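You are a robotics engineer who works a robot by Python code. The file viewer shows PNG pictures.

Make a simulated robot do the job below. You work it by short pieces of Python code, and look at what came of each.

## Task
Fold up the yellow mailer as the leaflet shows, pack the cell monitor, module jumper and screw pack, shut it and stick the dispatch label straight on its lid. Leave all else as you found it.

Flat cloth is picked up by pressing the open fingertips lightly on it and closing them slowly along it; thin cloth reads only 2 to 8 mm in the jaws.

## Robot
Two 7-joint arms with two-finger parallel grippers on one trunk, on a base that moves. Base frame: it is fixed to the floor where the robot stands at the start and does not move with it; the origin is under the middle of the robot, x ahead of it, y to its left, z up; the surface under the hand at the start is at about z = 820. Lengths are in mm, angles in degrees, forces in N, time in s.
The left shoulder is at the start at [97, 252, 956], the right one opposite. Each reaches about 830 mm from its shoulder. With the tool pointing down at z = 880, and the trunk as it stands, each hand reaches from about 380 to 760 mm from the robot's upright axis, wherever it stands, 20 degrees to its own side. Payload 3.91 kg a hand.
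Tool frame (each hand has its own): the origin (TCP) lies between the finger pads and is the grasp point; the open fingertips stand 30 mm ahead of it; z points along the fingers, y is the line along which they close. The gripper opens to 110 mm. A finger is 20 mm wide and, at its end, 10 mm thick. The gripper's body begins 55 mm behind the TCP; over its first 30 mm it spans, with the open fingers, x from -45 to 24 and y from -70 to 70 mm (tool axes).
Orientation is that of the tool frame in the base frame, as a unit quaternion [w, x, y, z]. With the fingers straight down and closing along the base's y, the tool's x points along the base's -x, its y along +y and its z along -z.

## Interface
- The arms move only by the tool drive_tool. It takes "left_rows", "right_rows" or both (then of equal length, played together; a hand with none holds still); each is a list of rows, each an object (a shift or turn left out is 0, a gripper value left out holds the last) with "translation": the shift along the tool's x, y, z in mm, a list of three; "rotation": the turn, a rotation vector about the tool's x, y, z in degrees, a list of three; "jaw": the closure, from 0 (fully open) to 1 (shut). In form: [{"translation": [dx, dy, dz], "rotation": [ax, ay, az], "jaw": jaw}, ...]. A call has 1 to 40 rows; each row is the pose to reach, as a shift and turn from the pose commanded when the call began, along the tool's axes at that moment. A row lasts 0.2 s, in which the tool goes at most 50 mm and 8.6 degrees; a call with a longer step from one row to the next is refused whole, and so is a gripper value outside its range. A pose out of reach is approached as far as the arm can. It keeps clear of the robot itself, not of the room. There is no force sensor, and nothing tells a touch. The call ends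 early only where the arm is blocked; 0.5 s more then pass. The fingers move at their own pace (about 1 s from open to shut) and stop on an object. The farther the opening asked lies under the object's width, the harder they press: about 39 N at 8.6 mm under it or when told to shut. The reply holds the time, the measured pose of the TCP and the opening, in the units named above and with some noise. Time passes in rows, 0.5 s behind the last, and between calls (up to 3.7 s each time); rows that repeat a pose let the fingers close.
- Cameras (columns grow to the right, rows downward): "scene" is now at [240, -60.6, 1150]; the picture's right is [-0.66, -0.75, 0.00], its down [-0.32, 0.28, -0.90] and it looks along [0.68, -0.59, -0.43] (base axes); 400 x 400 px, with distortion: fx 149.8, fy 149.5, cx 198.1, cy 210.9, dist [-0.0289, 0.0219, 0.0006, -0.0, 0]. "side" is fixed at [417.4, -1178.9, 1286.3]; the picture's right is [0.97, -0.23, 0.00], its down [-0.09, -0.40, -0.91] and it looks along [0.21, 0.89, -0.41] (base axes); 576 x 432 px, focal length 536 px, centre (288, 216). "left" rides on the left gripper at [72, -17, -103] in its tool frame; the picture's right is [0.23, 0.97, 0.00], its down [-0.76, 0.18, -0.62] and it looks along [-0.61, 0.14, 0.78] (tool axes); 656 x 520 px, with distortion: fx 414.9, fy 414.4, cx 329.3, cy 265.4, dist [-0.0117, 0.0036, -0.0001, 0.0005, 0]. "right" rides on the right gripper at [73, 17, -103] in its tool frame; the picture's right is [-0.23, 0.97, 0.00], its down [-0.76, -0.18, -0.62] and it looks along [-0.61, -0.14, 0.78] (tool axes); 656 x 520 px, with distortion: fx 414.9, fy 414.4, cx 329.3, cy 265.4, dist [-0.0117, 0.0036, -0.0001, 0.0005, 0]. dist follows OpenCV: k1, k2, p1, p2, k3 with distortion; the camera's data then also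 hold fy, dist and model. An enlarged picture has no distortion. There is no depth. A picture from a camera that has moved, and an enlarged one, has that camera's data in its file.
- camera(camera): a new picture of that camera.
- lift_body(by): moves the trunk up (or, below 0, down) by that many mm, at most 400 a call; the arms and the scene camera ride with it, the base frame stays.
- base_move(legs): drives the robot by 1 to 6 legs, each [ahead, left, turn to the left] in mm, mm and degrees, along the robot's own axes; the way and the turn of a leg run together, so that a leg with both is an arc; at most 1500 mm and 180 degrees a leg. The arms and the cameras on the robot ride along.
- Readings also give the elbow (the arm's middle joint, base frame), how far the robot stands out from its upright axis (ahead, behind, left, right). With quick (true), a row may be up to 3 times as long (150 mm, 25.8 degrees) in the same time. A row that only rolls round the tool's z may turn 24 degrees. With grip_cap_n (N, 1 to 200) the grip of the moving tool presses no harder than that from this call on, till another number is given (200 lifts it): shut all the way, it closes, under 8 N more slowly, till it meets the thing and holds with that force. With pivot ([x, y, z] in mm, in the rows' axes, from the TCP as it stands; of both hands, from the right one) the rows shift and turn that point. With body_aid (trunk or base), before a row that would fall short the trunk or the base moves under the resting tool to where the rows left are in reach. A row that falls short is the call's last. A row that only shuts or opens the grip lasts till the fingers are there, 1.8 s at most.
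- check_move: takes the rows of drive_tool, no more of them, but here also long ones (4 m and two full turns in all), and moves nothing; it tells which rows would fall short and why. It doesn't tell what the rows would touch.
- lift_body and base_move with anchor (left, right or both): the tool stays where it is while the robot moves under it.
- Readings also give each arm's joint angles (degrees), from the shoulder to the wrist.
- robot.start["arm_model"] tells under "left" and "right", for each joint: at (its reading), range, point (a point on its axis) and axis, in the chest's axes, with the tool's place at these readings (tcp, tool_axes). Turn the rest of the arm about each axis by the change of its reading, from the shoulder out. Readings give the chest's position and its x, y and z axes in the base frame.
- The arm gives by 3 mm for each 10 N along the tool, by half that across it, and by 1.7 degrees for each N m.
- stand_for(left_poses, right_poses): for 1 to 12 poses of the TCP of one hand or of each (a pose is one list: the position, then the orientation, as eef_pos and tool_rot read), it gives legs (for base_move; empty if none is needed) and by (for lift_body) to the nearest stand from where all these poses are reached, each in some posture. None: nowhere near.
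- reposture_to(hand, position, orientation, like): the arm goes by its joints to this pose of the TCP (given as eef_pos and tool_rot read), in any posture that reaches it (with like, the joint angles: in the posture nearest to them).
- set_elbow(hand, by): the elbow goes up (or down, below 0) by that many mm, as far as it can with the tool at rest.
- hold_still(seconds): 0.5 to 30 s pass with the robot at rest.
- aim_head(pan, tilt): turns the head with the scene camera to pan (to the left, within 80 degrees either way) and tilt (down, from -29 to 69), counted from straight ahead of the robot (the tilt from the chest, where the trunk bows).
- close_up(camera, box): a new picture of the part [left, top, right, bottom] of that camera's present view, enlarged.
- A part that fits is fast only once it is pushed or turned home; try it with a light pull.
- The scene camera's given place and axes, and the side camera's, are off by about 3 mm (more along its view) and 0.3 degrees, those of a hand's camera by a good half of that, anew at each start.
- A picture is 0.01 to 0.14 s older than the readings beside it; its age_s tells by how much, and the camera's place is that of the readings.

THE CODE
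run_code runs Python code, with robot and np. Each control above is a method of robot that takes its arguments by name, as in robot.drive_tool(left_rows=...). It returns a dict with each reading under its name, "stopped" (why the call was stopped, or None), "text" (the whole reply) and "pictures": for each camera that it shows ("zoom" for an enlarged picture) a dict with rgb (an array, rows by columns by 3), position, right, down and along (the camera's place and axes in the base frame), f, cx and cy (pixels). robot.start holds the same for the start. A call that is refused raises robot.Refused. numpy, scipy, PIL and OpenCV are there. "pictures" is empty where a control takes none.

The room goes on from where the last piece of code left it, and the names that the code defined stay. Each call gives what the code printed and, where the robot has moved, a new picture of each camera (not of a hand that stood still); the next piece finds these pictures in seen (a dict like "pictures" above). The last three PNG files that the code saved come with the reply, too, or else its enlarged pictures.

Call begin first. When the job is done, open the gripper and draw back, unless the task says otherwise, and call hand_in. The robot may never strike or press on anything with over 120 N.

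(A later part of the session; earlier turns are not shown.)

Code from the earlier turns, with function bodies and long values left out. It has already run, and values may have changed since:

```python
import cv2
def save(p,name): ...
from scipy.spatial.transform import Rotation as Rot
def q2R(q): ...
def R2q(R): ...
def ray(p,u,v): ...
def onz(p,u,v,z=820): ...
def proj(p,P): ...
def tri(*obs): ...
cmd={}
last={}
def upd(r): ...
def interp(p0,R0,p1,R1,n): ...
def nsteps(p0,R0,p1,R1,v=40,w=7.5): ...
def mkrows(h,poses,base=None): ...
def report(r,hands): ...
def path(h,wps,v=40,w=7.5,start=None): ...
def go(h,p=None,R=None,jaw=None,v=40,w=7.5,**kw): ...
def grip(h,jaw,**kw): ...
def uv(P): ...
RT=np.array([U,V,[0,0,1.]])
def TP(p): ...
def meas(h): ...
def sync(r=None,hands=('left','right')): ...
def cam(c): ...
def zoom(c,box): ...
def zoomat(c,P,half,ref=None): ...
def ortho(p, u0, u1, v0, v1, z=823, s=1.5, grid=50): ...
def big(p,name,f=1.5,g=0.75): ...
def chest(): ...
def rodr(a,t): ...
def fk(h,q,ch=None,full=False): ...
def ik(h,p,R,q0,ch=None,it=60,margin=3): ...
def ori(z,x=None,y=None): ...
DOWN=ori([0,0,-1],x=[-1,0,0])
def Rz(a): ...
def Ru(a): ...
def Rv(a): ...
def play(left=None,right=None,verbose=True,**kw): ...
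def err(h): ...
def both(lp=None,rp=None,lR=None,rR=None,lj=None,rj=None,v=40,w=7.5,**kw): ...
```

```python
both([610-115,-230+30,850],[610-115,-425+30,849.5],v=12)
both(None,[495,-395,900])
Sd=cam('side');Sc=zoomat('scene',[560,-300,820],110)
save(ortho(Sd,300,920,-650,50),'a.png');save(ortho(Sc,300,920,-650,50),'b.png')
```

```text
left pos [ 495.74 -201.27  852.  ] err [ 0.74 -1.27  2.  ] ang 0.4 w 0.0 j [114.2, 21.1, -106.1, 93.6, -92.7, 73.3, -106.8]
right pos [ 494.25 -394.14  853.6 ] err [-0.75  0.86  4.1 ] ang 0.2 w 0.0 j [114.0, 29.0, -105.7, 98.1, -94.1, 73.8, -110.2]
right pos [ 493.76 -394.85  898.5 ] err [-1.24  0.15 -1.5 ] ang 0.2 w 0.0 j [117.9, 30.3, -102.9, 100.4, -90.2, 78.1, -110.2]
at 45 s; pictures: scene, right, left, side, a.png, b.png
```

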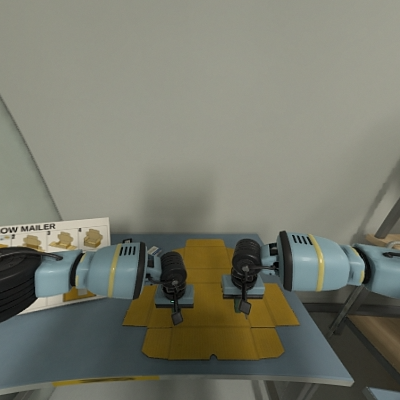

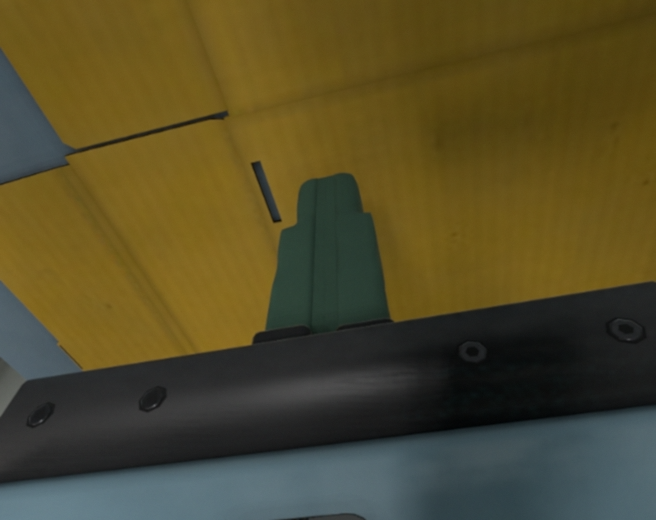

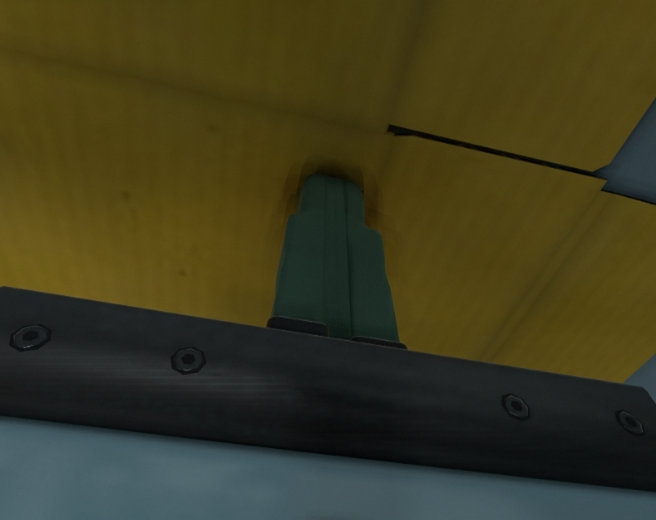

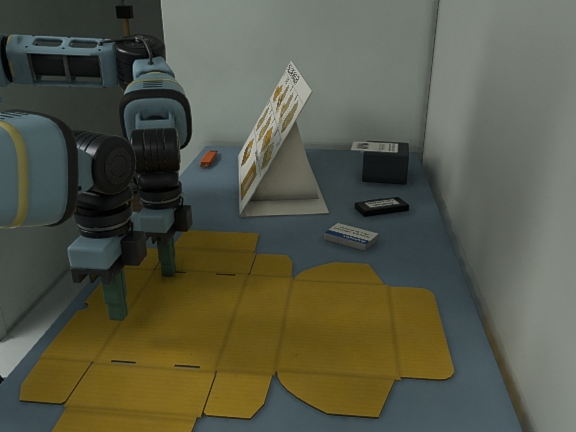

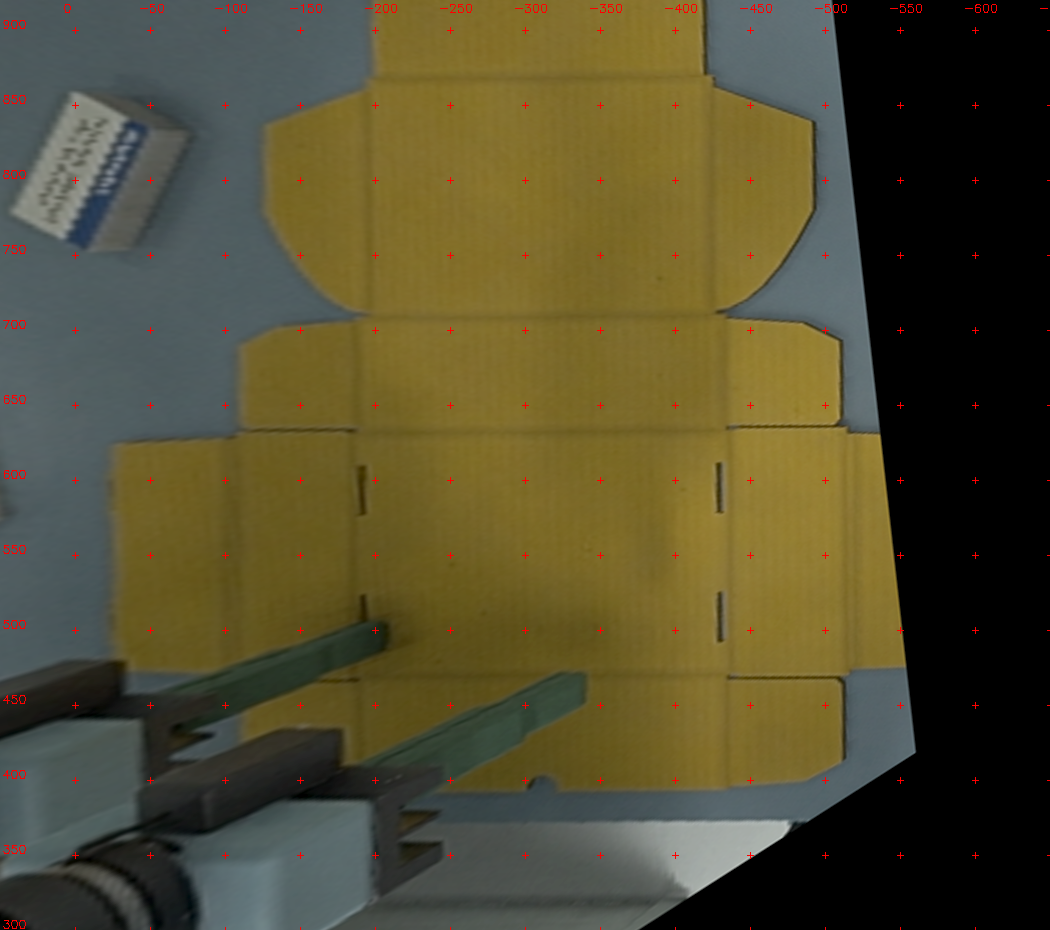

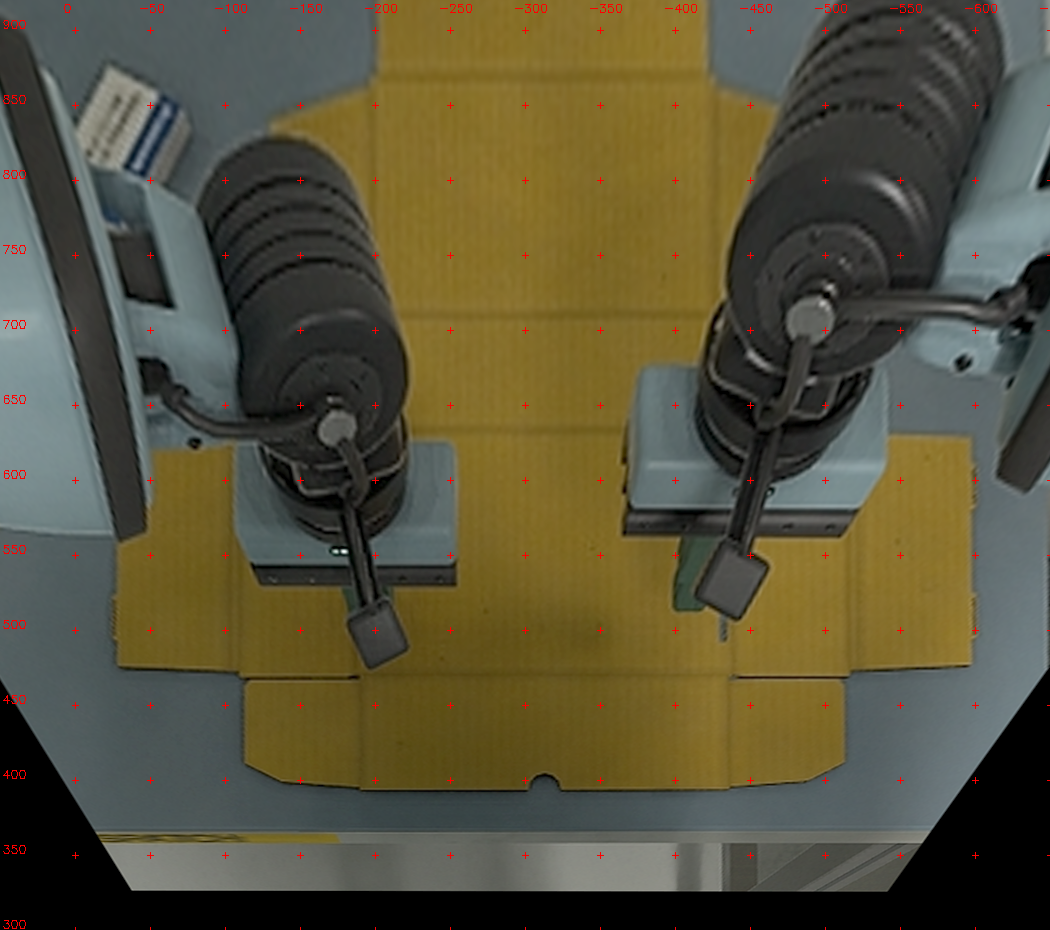

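```python
MP=dict(u=551.5,v=-311.5,yaw=0.2,z=821.5)
ANG=dict(F=0,B=0,FL=0,FR=0,BL=0,BR=0,L=0,R=0,L1=0,R1=0,L2=0,R2=0,lid=0,tuck=0,DL=0,DR=0)
A_,B_,H_=81.5,126.,77.5
def Mw(P,mp=None):
    mp=mp or MP; return np.array(P,float)@Rz(mp['yaw']).T+np.array([mp['u'],mp['v'],mp['z']])
def Md(d,mp=None): return Rz((mp or MP)['yaw'])@np.array(d,float)
def Mi(P,mp=None):
    mp=mp or MP; return (np.array(P,float)-np.array([mp['u'],mp['v'],mp['z']]))@Rz(mp['yaw'])
def frames(ang=None,mp=None):
    a=dict(ANG); a.update(ang or {}); F={}
    # frame: origin, e (outward along panel), t (along hinge), n (inside normal)
    def child(o,e,t,n,ang):
        c,s=np.cos(np.radians(ang)),np.sin(np.radians(ang)); return (o,c*e+s*n,t,-s*e+c*n)
    X,Y,Zz=Md([1,0,0],mp),Md([0,1,0],mp),np.array([0,0,1.]); O=Mw([0,0,0],mp)
    F['base']=(O,X,Y,Zz)
    F['F']=child(O-A_*X,-X,Y,Zz,a['F']); F['B']=child(O+A_*X,X,Y,Zz,a['B'])
    for w in 'FB':
        o,e,t,n=F[w]
        for s,sg in(('L',1),('R',-1)): F[w+s]=child(o+sg*122*t,sg*t,e,n,a[w+s])
    for s,sg in(('L',1),('R',-1)):
        F[s]=child(O+sg*B_*Y,sg*Y,X,Zz,a[s]); o,e,t,n=F[s]
        F[s+'1']=child(o+77.5*e,e,t,n,a[s+'1']); o,e,t,n=F[s+'1']
        F[s+'2']=child(o+7*e,e,t,n,a[s+'2'])
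    o,e,t,n=F['B']; F['lid']=child(o+77*e,e,t,n,a['lid']); o,e,t,n=F['lid']
    F['tuck']=child(o+159*e,e,t,n,a['tuck'])
    F['DL']=child(o+114*t,t,e,n,a['DL']); F['DR']=child(o-114*t,-t,e,n,a['DR'])
    return F
ear=[(0,3),(73,3),(78,7),(78,59),(54,72),(0,75)]
dust=[(0,3),(15,6),(35,20),(55,47),(69,72),(69,131),(0,153)]
POLY=dict(base=[(-A_,-B_),(A_,-B_),(A_,B_),(-A_,B_)],F=[(0,-123),(77.5,-123),(77.5,123),(0,123)],B=[(0,-123),(77,-123),(77,123),(0,123)],
 FL=ear,FR=ear,BL=ear,BR=ear,lid=[(0,-115),(159,-115),(159,115),(0,115)],tuck=[(0,-110),(55,-110),(67,-104),(72,-92),(72,92),(67,104),(55,110),(0,110)],DL=dust,DR=dust)
for s in 'LR':
    POLY[s]=[(0,-83),(77.5,-83),(77.5,83),(0,83)]; POLY[s+'1']=[(0,-79),(7,-79),(7,79),(0,79)]; POLY[s+'2']=[(0,-79),(75,-76.5),(75,76.5),(0,79)]
def pt(name,e,t,n=0,ang=None,mp=None):
    o,E,T_,N=frames(ang,mp)[name]; return o+e*E+t*T_+n*N
def polys(ang=None,mp=None):
    F=frames(ang,mp); return {k:np.array([F[k][0]+e*F[k][1]+t*F[k][2] for e,t in POLY[k]]) for k in POLY}
def overlay(p,name,ang=None,mp=None,f=1.5,only=None,g=0.75):
    im=cv2.resize(p['rgb'],None,fx=f,fy=f,interpolation=cv2.INTER_CUBIC); im=np.clip(255*(im/255.)**g,0,255).astype(np.uint8).copy()
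    for k,P in polys(ang,mp).items():
        if only is not None and k not in only: continue
        Q=np.concatenate([np.linspace(P[i],P[(i+1)%len(P)],6) for i in range(len(P))])
        if ((Q-p['position'])@p['along']).min()<20: continue
        q=(proj(p,Q)+0.5)*f-0.5
        if np.abs(q).max()<1e4: cv2.polylines(im,[np.round(q*8).astype(np.int32)],True,(255,0,0),1,cv2.LINE_AA,3)
    save(im,name)
def fitang(p,name,e,t,px,f=1.5,rng=(-20,200),ang=None,key=None):
    key=key or name; px=(np.array(px)+0.5)/f-0.5; A=np.arange(*rng,0.5)
    P=np.array([pt(name,e,t,0,{**(ang or {}),key:a}) for a in A]); d=np.linalg.norm(proj(p,P)-px,axis=1); i=d.argmin(); return A[i],round(d[i]*f,1)
overlay(Sd,'a.png',f=2);overlay(Sc,'b.png',f=2.5)
def chk(h,poses):
    r=robot.check_move(**{h+'_rows':mkrows(h,poses)}); return r['text']
RR=ori([0,0,-1],x=[0,-1,0]); RL=ori([0,0,-1],x=[0,1,0])
print(chk('right',[([450,-380,900],Rz(-90)@DOWN),([450,-380,900],Rz(-180)@DOWN),([450,-380,900],RR),([450,-380,855],RR)]))
print(chk('left',[([580,-200,900],Rz(90)@DOWN),([580,-200,900],Rz(180)@DOWN),([580,-200,900],RL),([580,-260,855],Ru(-25)@RL)]))
```

```text
right hand would fall short: row 3, 4 (row 3: joint 7 at its end (1 is at the shoulder); short by 0.0 mm and 19.0 degrees; another posture of the arm reaches the last pose; with body_aid the robot looks for a place from which the rows are in reach)
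left hand would fall short: row 3, 4 (row 3: joint 7 at its end (1 is at the shoulder); short by 0.0 mm and 41.0 degrees; another posture of the arm reaches the last pose; with body_aid the robot looks for a place from which the rows are in reach)
at 45 s; pictures: scene, side, a.png, b.png
```

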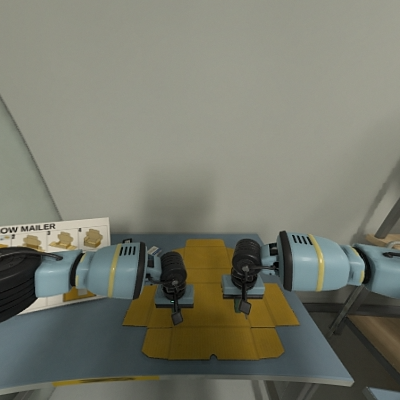

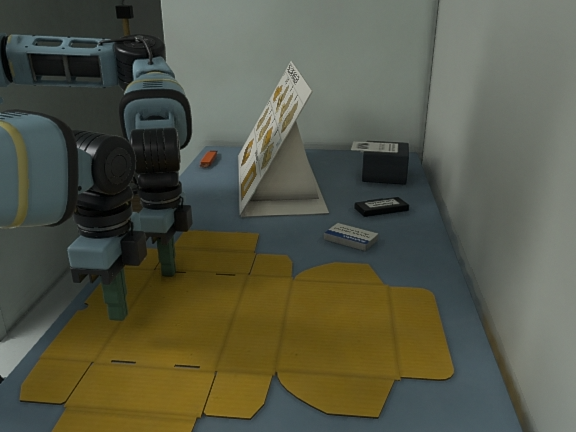

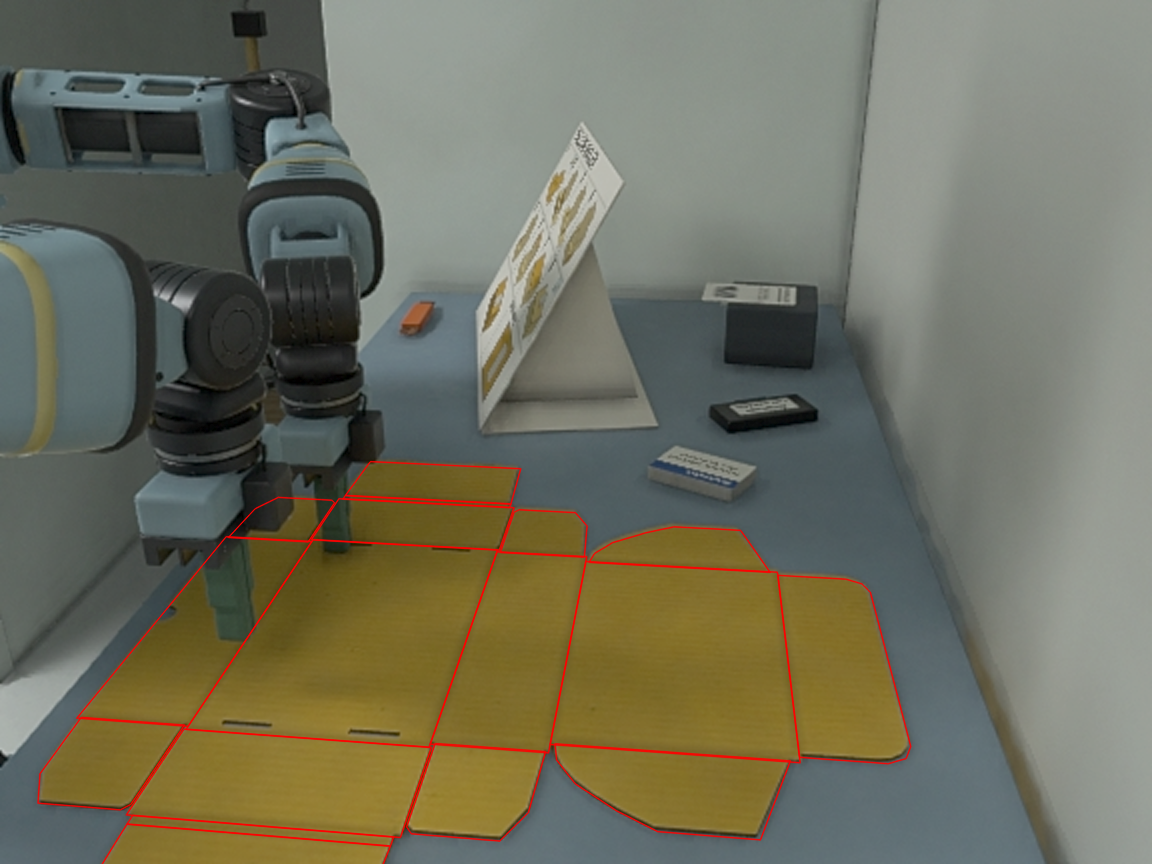

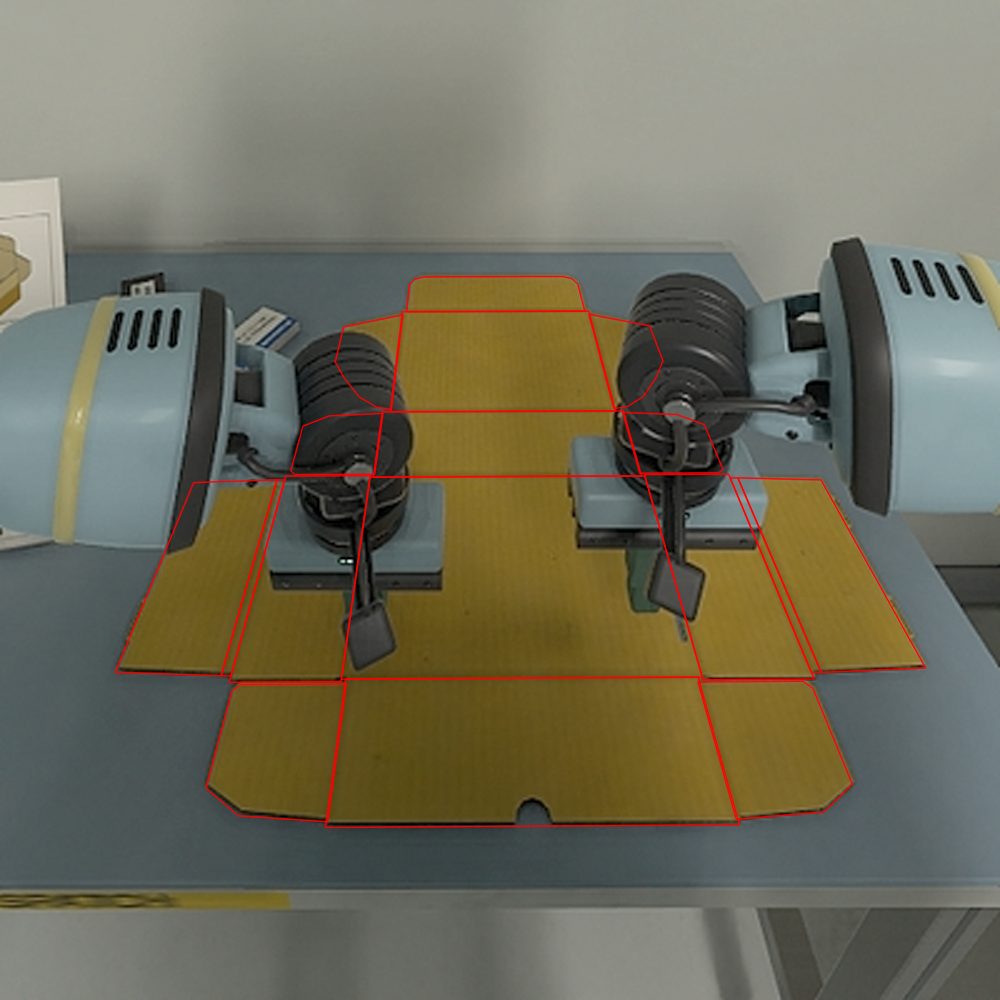

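```python
def rotang(R0,R1): return np.degrees(np.linalg.norm(Rot.from_matrix(R0.T@R1).as_rotvec()))
def play(left=None,right=None,verbose=True,**kw):
    T={h:list(x) for h,x in (('left',left),('right',right)) if x}
    n=max(len(x) for x in T.values())
    for h in T: T[h]+= [T[h][-1]]*(n-len(T[h]))
    i=0
    while i<n:
        k=i+1
        while k<min(n,i+40) and all(rotang(cmd[h][1],T[h][k][1])<160 for h in T): k+=1
        args={h+'_rows':mkrows(h,T[h][i:k]) for h in T}
        r=upd(robot.drive_tool(**args,**kw))
        extra=[l for l in r['text'].split('\n') if not l.startswith(('time_s','left_','right_','trunk travel','robot x','stands out','chest','head pan','left joints allow','right joints allow'))]
        bad=r['stopped'] or any(('short' in l or 'block' in l) for l in extra)
        if extra: print('EXTRA',extra)
        if bad:
            print('STOPPED',r['stopped']); 
            for h in T: print(h,'wanted',T[h][k-1][0])
            sync(r,list(T)); report(r,T); raise RuntimeError('move fell short')
        for h in T: cmd[h]=(np.array(T[h][k-1][0],float),T[h][k-1][1])
        i=k
    if verbose: report(r,T)
    return r
def at(P,R,off): return np.array(P,float)-R@np.array(off,float)
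def jw(w): return float(np.clip(1-w/110.,0,1))
def roll(h,deg,jaw=None):
    p,R=cmd[h]; n=int(np.ceil(abs(deg)/20))
    return play(**{h:[(p,R@Rz(deg*(i+1)/n),jaw) for i in range(n)]})
def settle(h,n=4,amp=2):
    # estimate the bias between my record of the commanded pose and the real one (free air only)
    E=[];Q=[]
    for i in range(n):
        d=np.array([0,0,amp*(1 if i%2==0 else -1)])
        play(**{h:[(cmd[h][0]+d,cmd[h][1],None)]},verbose=False); E.append(err(h)); Q.append(Rot.from_matrix(cmd[h][1].T@meas(h)[1]).as_rotvec())
    e=np.mean(E,0); cmd[h]=(cmd[h][0]+e,cmd[h][1]@Rot.from_rotvec(np.mean(Q,0)).as_matrix()); print(h,'bias',e,np.degrees(np.mean(Q,0)))
go('left',[495,-200,920],v=25)
both([560,-170,940],[470,-430,930])
roll('left',-90,jw(90)); roll('right',270,0)
HL=Ru(-35)@ori([0,0,-1],x=[0,-1,0]); print(HL)
go('left',at([620,-280,850],HL,[-10,0,30]),HL)
```

```text
left pos [ 495.02 -200.14  919.1 ] err [ 0.02 -0.14 -0.9 ] ang 0.2 w 0.0 j [119.8, 22.7, -101.8, 96.5, -87.3, 79.3, -106.8]
left pos [ 560.   -169.47  941.6 ] err [-0.    0.53  1.6 ] ang 0.2 w 0.0 j [121.0, 22.1, -101.2, 82.4, -83.8, 81.5, -120.7]
right pos [ 469.49 -429.81  929.1 ] err [-0.51  0.19 -0.9 ] ang 0.3 w 0.0 j [122.0, 37.7, -102.9, 108.7, -88.0, 79.9, -109.7]
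left pos [ 560.13 -169.84  939.4 ] err [ 0.13  0.16 -0.6 ] ang 0.1 w 89.6 j [122.6, 21.6, -103.7, 82.0, -82.1, 80.0, -30.8]
right pos [ 470.47 -429.89  928.1 ] err [ 0.47  0.11 -1.9 ] ang 0.1 w 110.3 j [125.6, 37.2, -107.4, 109.0, -86.1, 76.6, 160.1]
[[ 0.   -1.    0.  ]
 [-0.82  0.   -0.57]
 [ 0.57  0.   -0.82]]
left pos [ 619.96 -271.68  879.3 ] err [-0.04 -0.69 -1.01] ang 0.3 w 89.6 j [103.7, 14.0, -88.9, 58.4, -70.9, 59.2, -54.4]
at 54 s; pictures: scene, right, left, side
```

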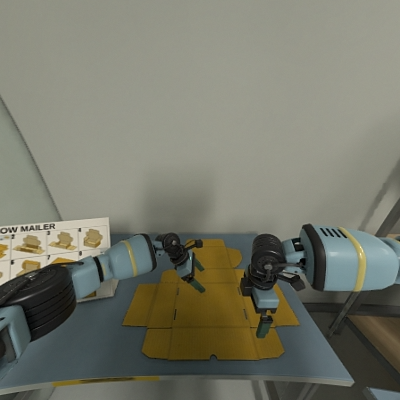

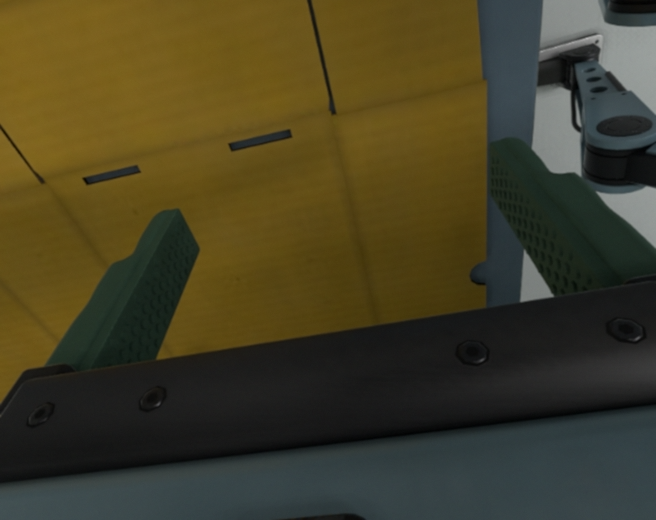

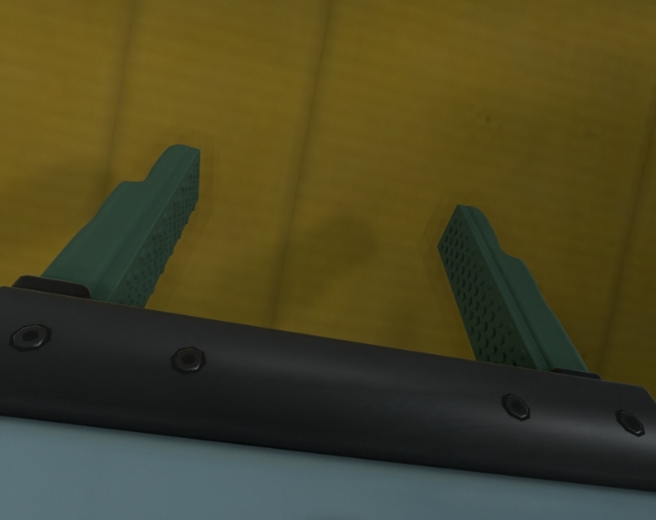

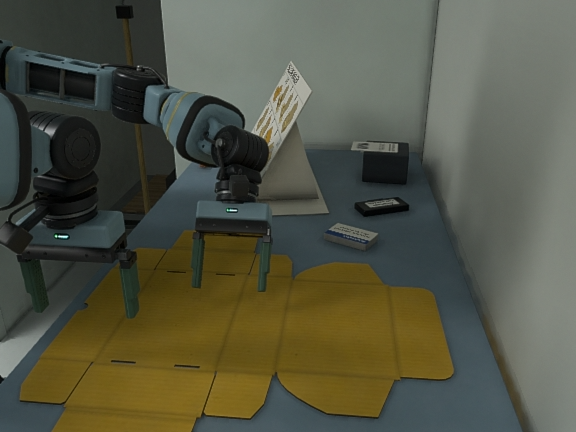

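```python
def tp(h,off,m=True):
    p,R=meas(h) if m else cmd[h]; return p+R@np.array(off,float)
def gop(h,P,off,R=None,jaw=None,**kw):
    R=cmd[h][1] if R is None else R
    return go(h,at(P,R,off),R,jaw,**kw)
oL=[-10,0,30]
for z in [828,824,821,818]:
    gop('left',[620,-280,z],oL,verbose=False,v=15); print(z,tp('left',oL))
RF=Rv(-5)@RR; oR=[0,55,30]
gop('right',[385,-365,850],oR,RF)
for z in [826,822,820,819]:
    gop('right',[385,-365,z],oR,verbose=False,v=15); print(z,tp('right',oR))
print(last['right_joint angles'])
big(zoomat('right',tp('right',oR),70),'a.png')
big(zoomat('side',tp('right',oR),50),'b.png')
```

```text
828 [ 619.28 -281.41  827.17]
824 [ 620.13 -279.96  823.67]
821 [ 620.43 -280.1   823.51]
818 [ 620.36 -280.06  823.43]
right pos [ 434.81 -365.52  886.7 ] err [-2.37 -0.52  2.02] ang 0.5 w 110.3 j [100.2, 30.4, -85.3, 113.7, -108.2, 91.8, 172.3]
826 [ 384.87 -367.09  828.53]
822 [ 384.02 -365.9   824.53]
820 [ 383.78 -366.41  822.03]
819 [ 382.72 -365.84  820.73]
[97.4, 30.2, -87.2, 112.1, -111.7, 89.3, 171.5]
at 60 s; pictures: scene, right, left, side, a.png, b.png
```

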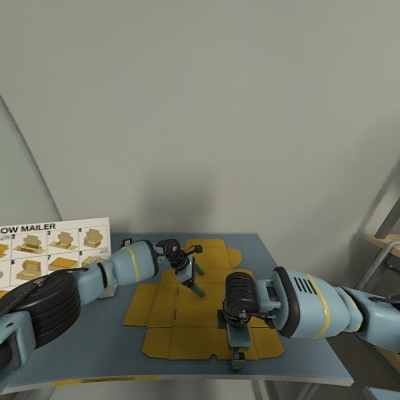

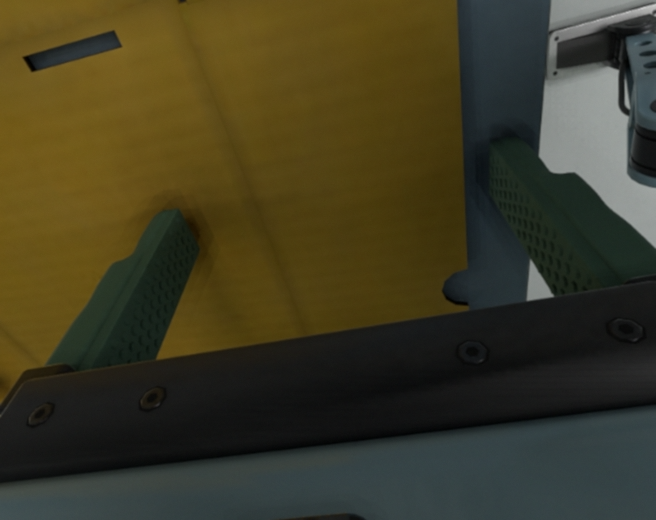

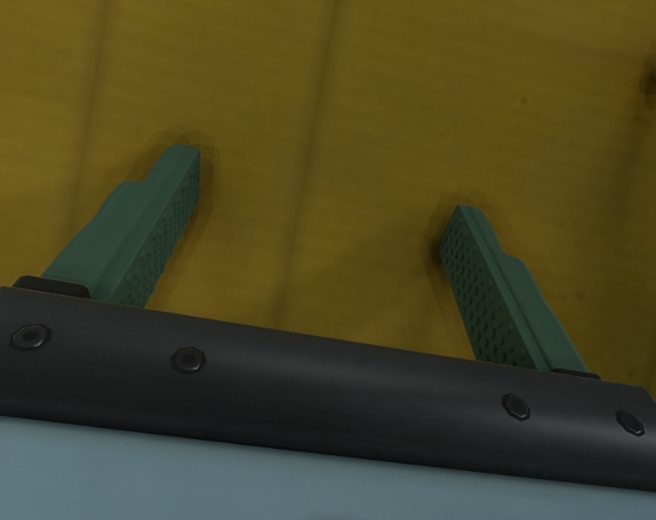

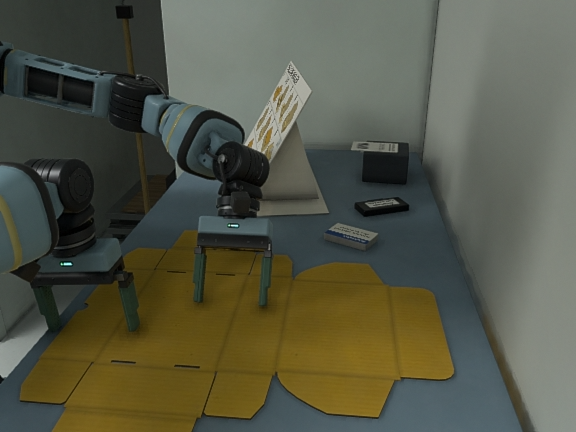

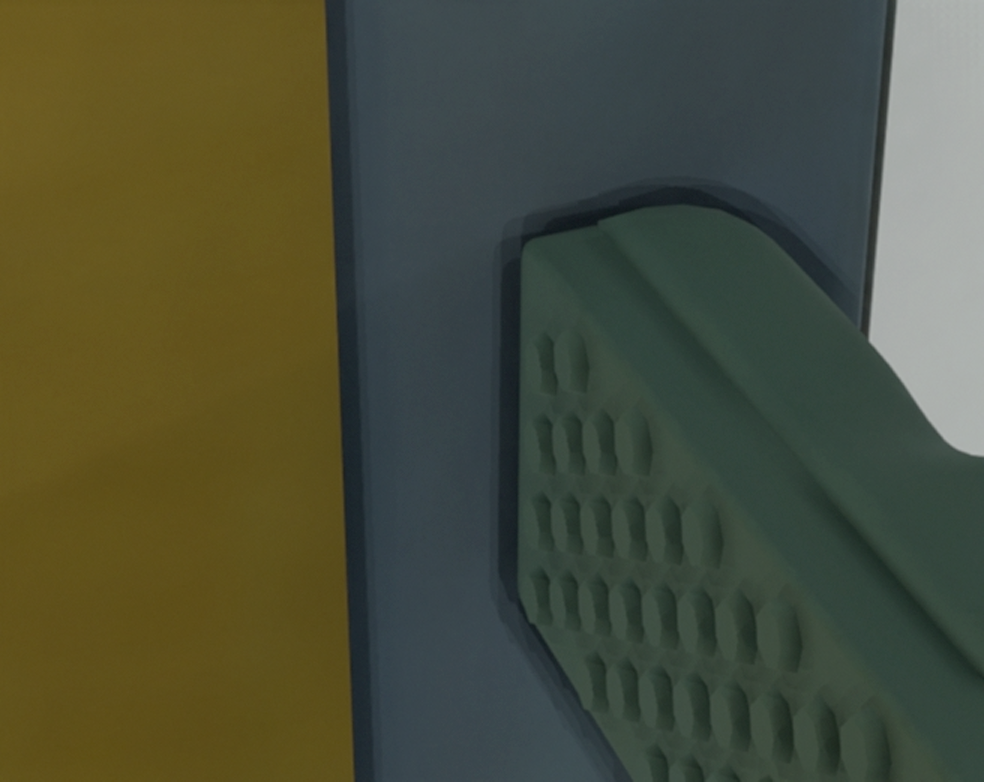

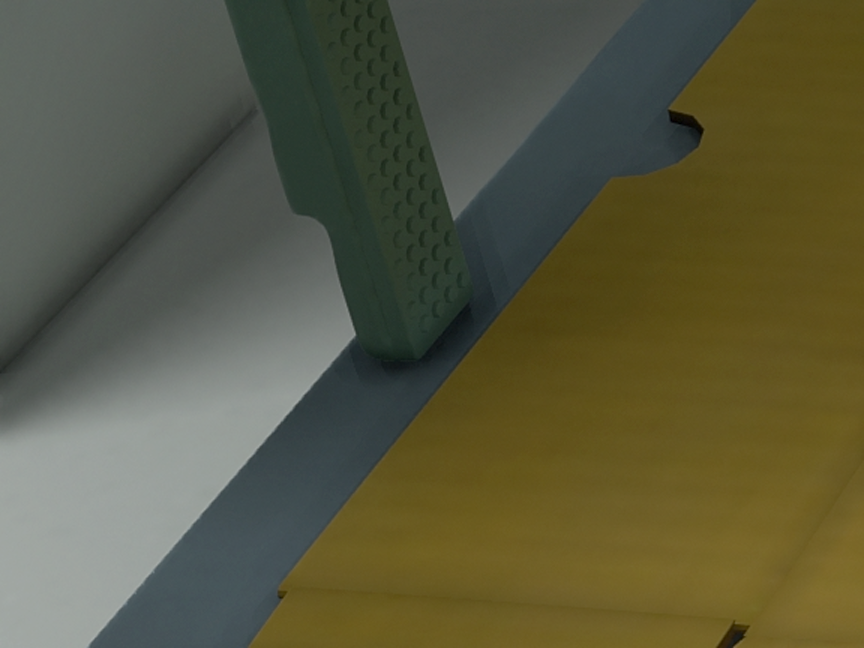

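```python
print(RT@last['right_elbow'])
cmd['right']=(cmd['right'][0]+np.array([-1.3,-0.8,2.0]),cmd['right'][1])
for u in [388,391,393,394.5]:
    gop('right',[u,-366,820.3],oR,verbose=False); print(u,tp('right',oR))
big(zoomat('right',tp('right',oR),70),'a.png')
```

```text
[ 348.41 -666.33 1052.9 ]
388 [ 384.07 -366.54  821.4 ]
391 [ 390.33 -366.1   821.49]
393 [ 390.62 -365.27  821.1 ]
394.5 [ 391.55 -365.4   820.59]
at 62 s; pictures: scene, right, side, a.png
```

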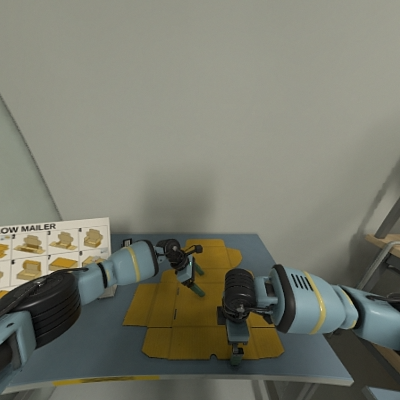

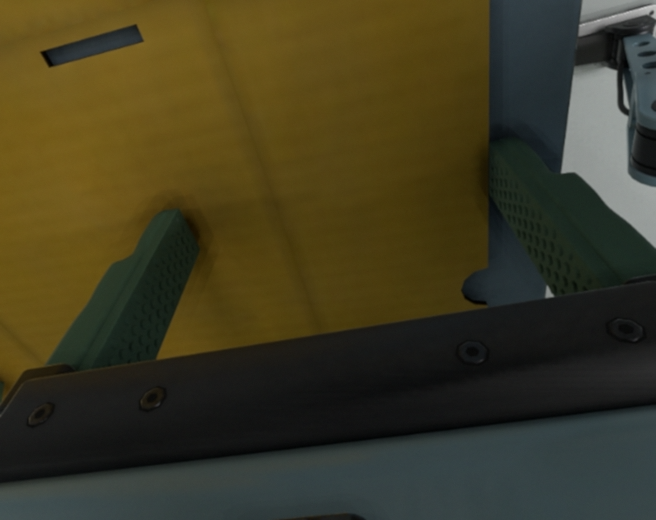

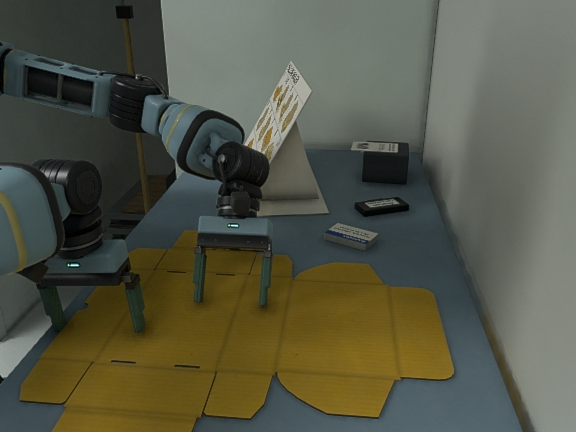

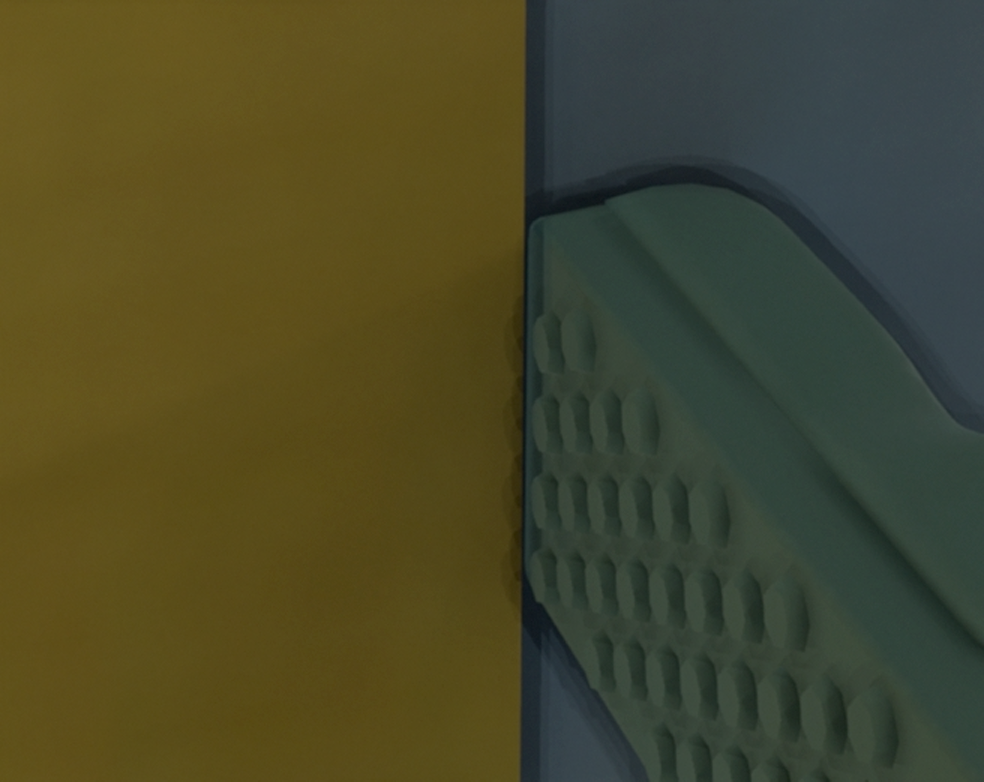

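```python
def arcF(a,r): return np.array([470.5-r*np.cos(np.radians(a)),-366,821+r*np.sin(np.radians(a))])
gop('right',[396,-366,820.8],oR,verbose=False); print(tp('right',oR))
play(right=[(at(arcF(a,74.5),RF,oR),RF,None) for a in np.arange(2,16,2)])
print(tp('right',oR),tp('right',oR,False))
big(zoomat('right',tp('right',oR),100),'a.png')
overlay(zoom('side',[0,250,242,432]),'b.png')
```

```text
[ 391.74 -365.37  820.63]
right pos [ 450.87 -365.32  872.3 ] err [ 0.48  0.68 -1.4 ] ang 0.1 w 110.3 j [98.9, 29.7, -85.5, 110.2, -109.8, 90.4, 169.6]
[ 398.65 -365.28  837.69] [ 398.21 -366.    839.02]
at 64 s; pictures: scene, right, side, a.png, b.png
```

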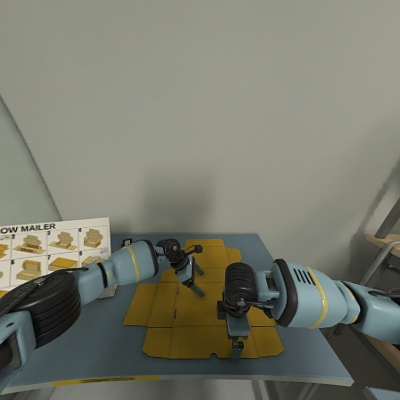

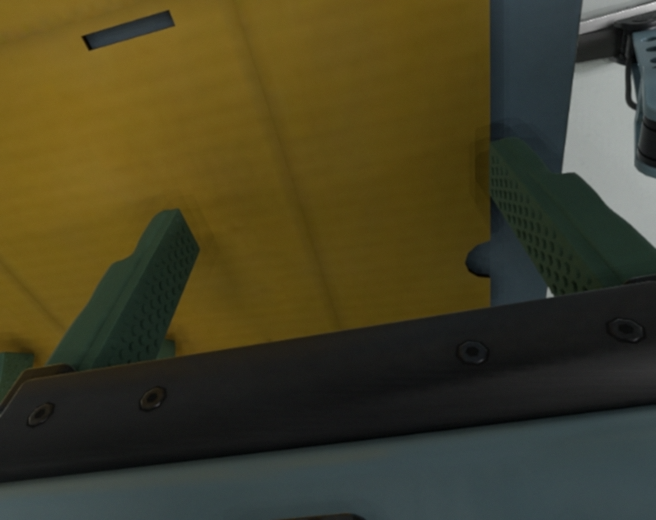

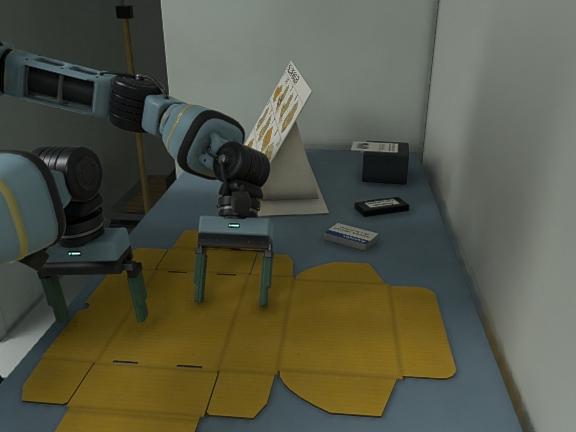

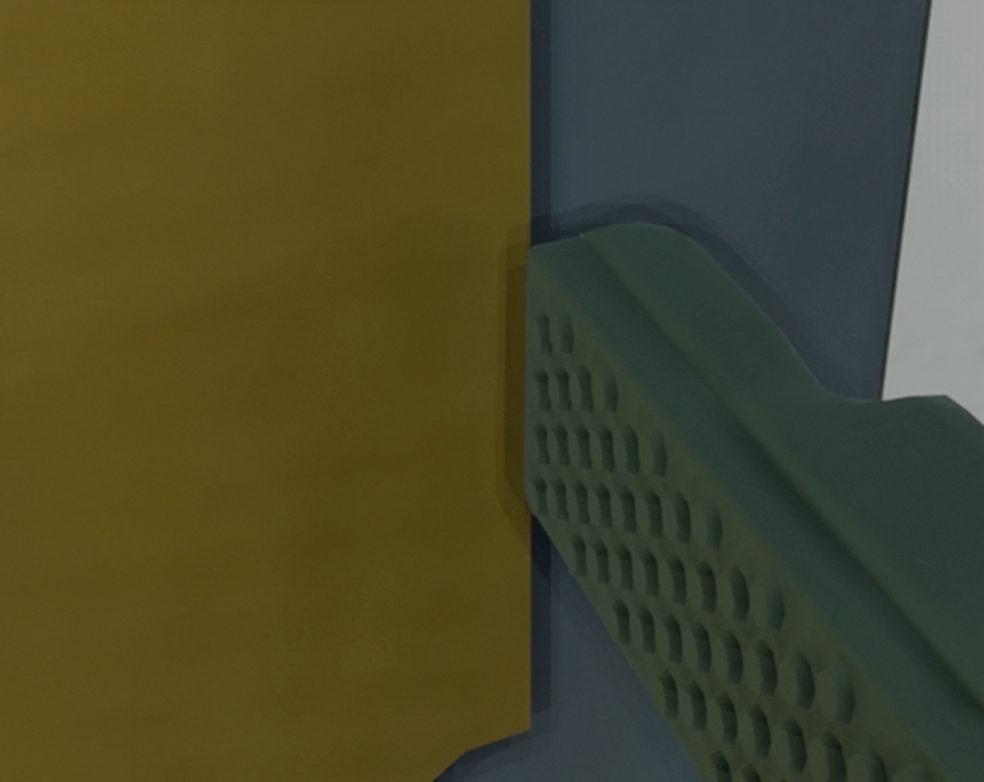

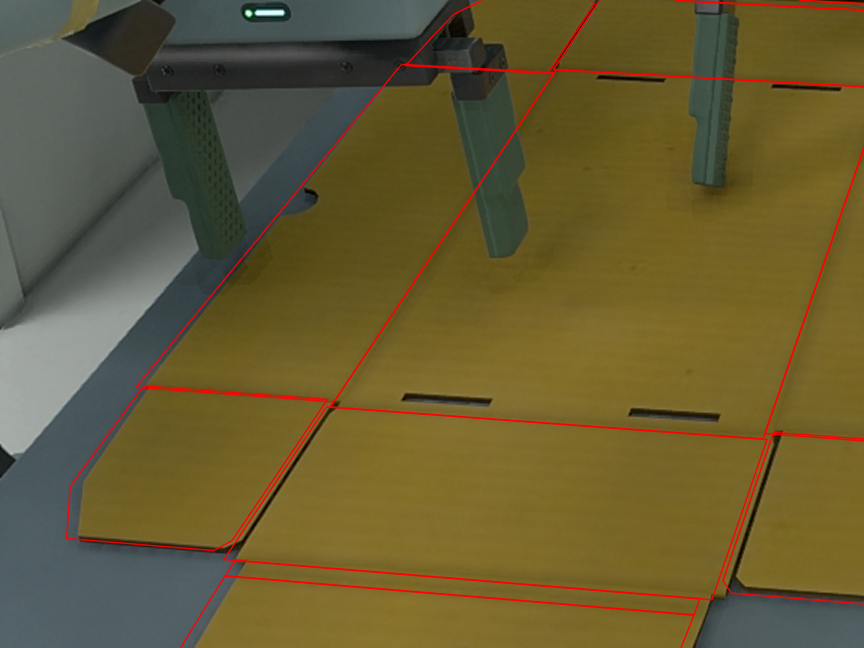

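```python
RF=Rv(-3)@RR
gop('right',[388,-366,835],oR,RF)
settle('right')
def creep_to(h,P,off,tol=0.4,axes=(0,1,2),n=8,jaw=None):
    # repeat small corrections until the measured point is at P
    P=np.array(P,float); gop(h,P,off,verbose=False,jaw=jaw)
    for i in range(n):
        e=tp(h,off)-P
        if np.abs(e[list(axes)]).max()<tol: break
        d=np.zeros(3); d[list(axes)]=-np.clip(0.6*e[list(axes)],-1,1)
        go(h,cmd[h][0]+d,verbose=False)
    print(h,'at',tp(h,off),'cmd',tp(h,off,False),i)
gop('right',[389,-366,819],oR,v=8,verbose=False); zt=tp('right',oR)[2]; print('touch',tp('right',oR))
gop('right',[389,-366,zt+0.2],oR,verbose=False); print(tp('right',oR))
```

```text
right pos [ 440.98 -365.55  865.9 ] err [-0.38  0.45 -1.94] ang 0.2 w 110.3 j [98.0, 29.7, -85.6, 110.5, -108.8, 90.6, 169.8]
right bias [-0.03  1.18 -2.29] [-0.2   0.01 -0.01]
touch [ 390.15 -367.03  820.32]
[ 390.21 -366.88  820.43]
at 68 s; pictures: scene, right, side
```

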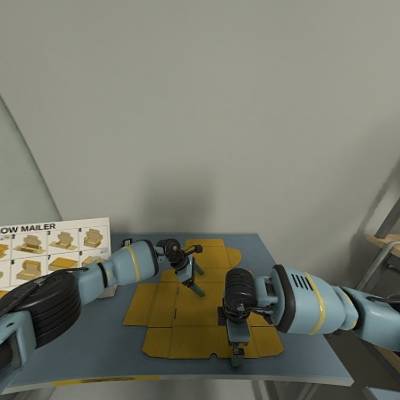

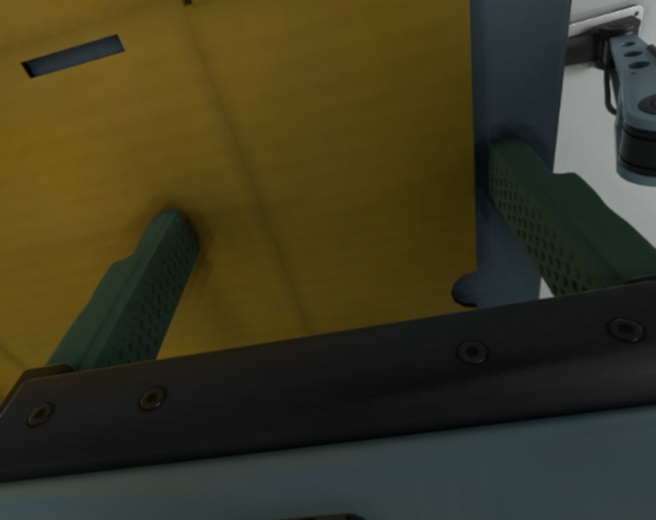

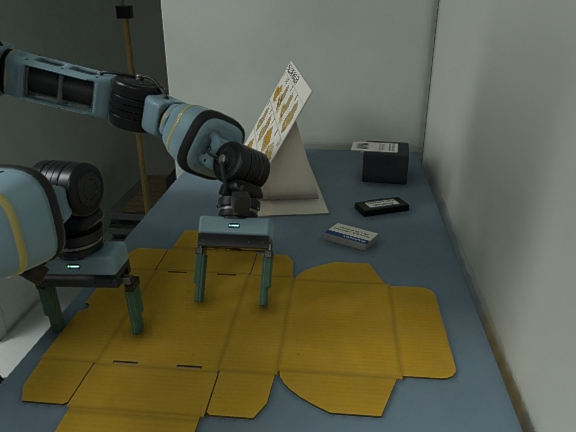

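```python
r=grip('right',jw(85),grip_cap_n=4)
upd(robot.hold_still(seconds=0.5)); print(last['right_gripper_width'],tp('right',[0,last['right_gripper_width']/2,30]))
big(zoomat('right',tp('right',oR),70),'a.png')
```

```text
right pos [ 441.42 -367.1   853.8 ] err [-1.05 -1.11  0.64] ang 0.5 w 93.3 j [96.8, 29.7, -86.2, 109.6, -109.9, 89.8, 168.8]
93.3 [ 396.16 -367.47  821.74]
at 74 s; pictures: scene, right, side, a.png
```

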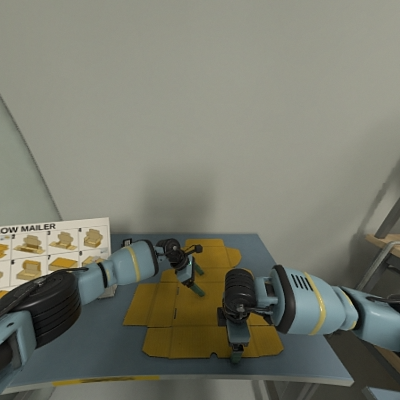

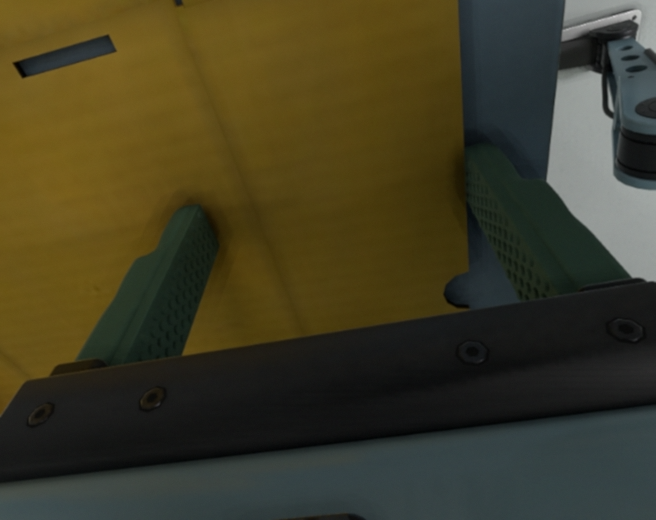

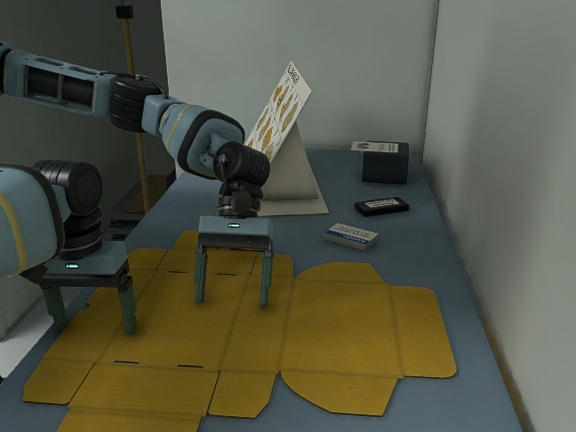

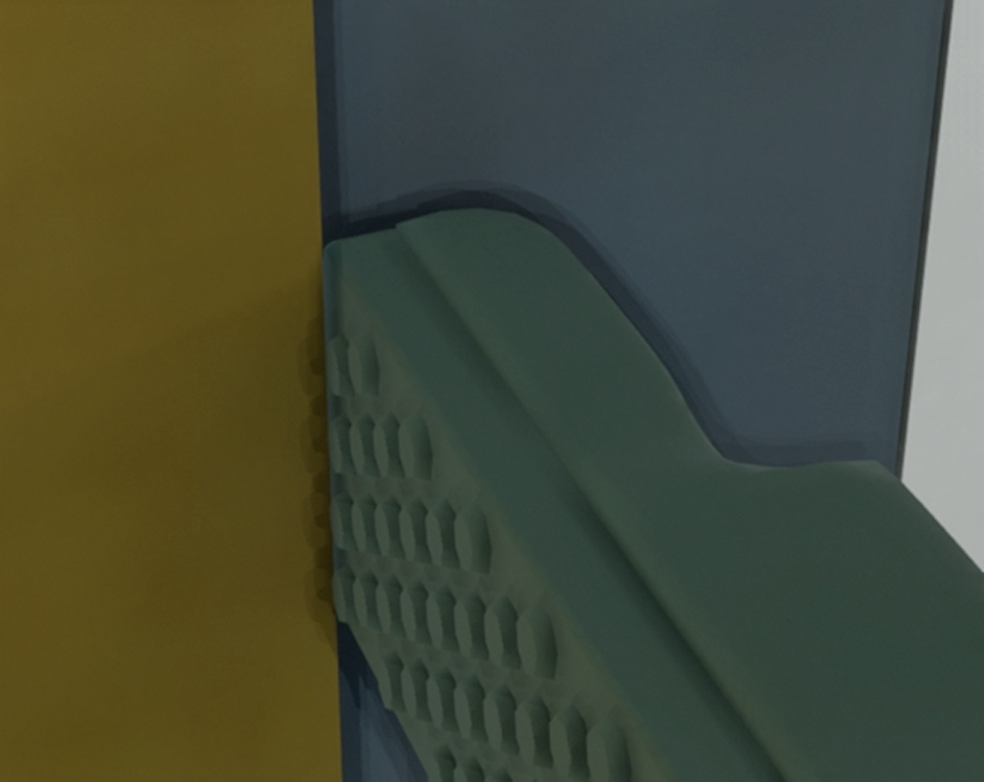

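```python
p0=cmd['right'][0].copy()
play(right=[(p0+[0,0,dz],RF,jw(70)) for dz in [1.5,3,5,7,10,13,16,18]])
print(tp('right',[0,last['right_gripper_width']/2,30]))
overlay(zoom('side',[0,250,242,432]),'b.png')
```

```text
right pos [ 443.17 -367.53  872.1 ] err [ 0.7  -1.55  0.94] ang 0.3 w 76.5 j [99.1, 30.1, -85.8, 110.7, -108.1, 90.5, 169.8]
[ 406.7  -367.58  839.96]
at 79 s; pictures: scene, right, side, b.png
```

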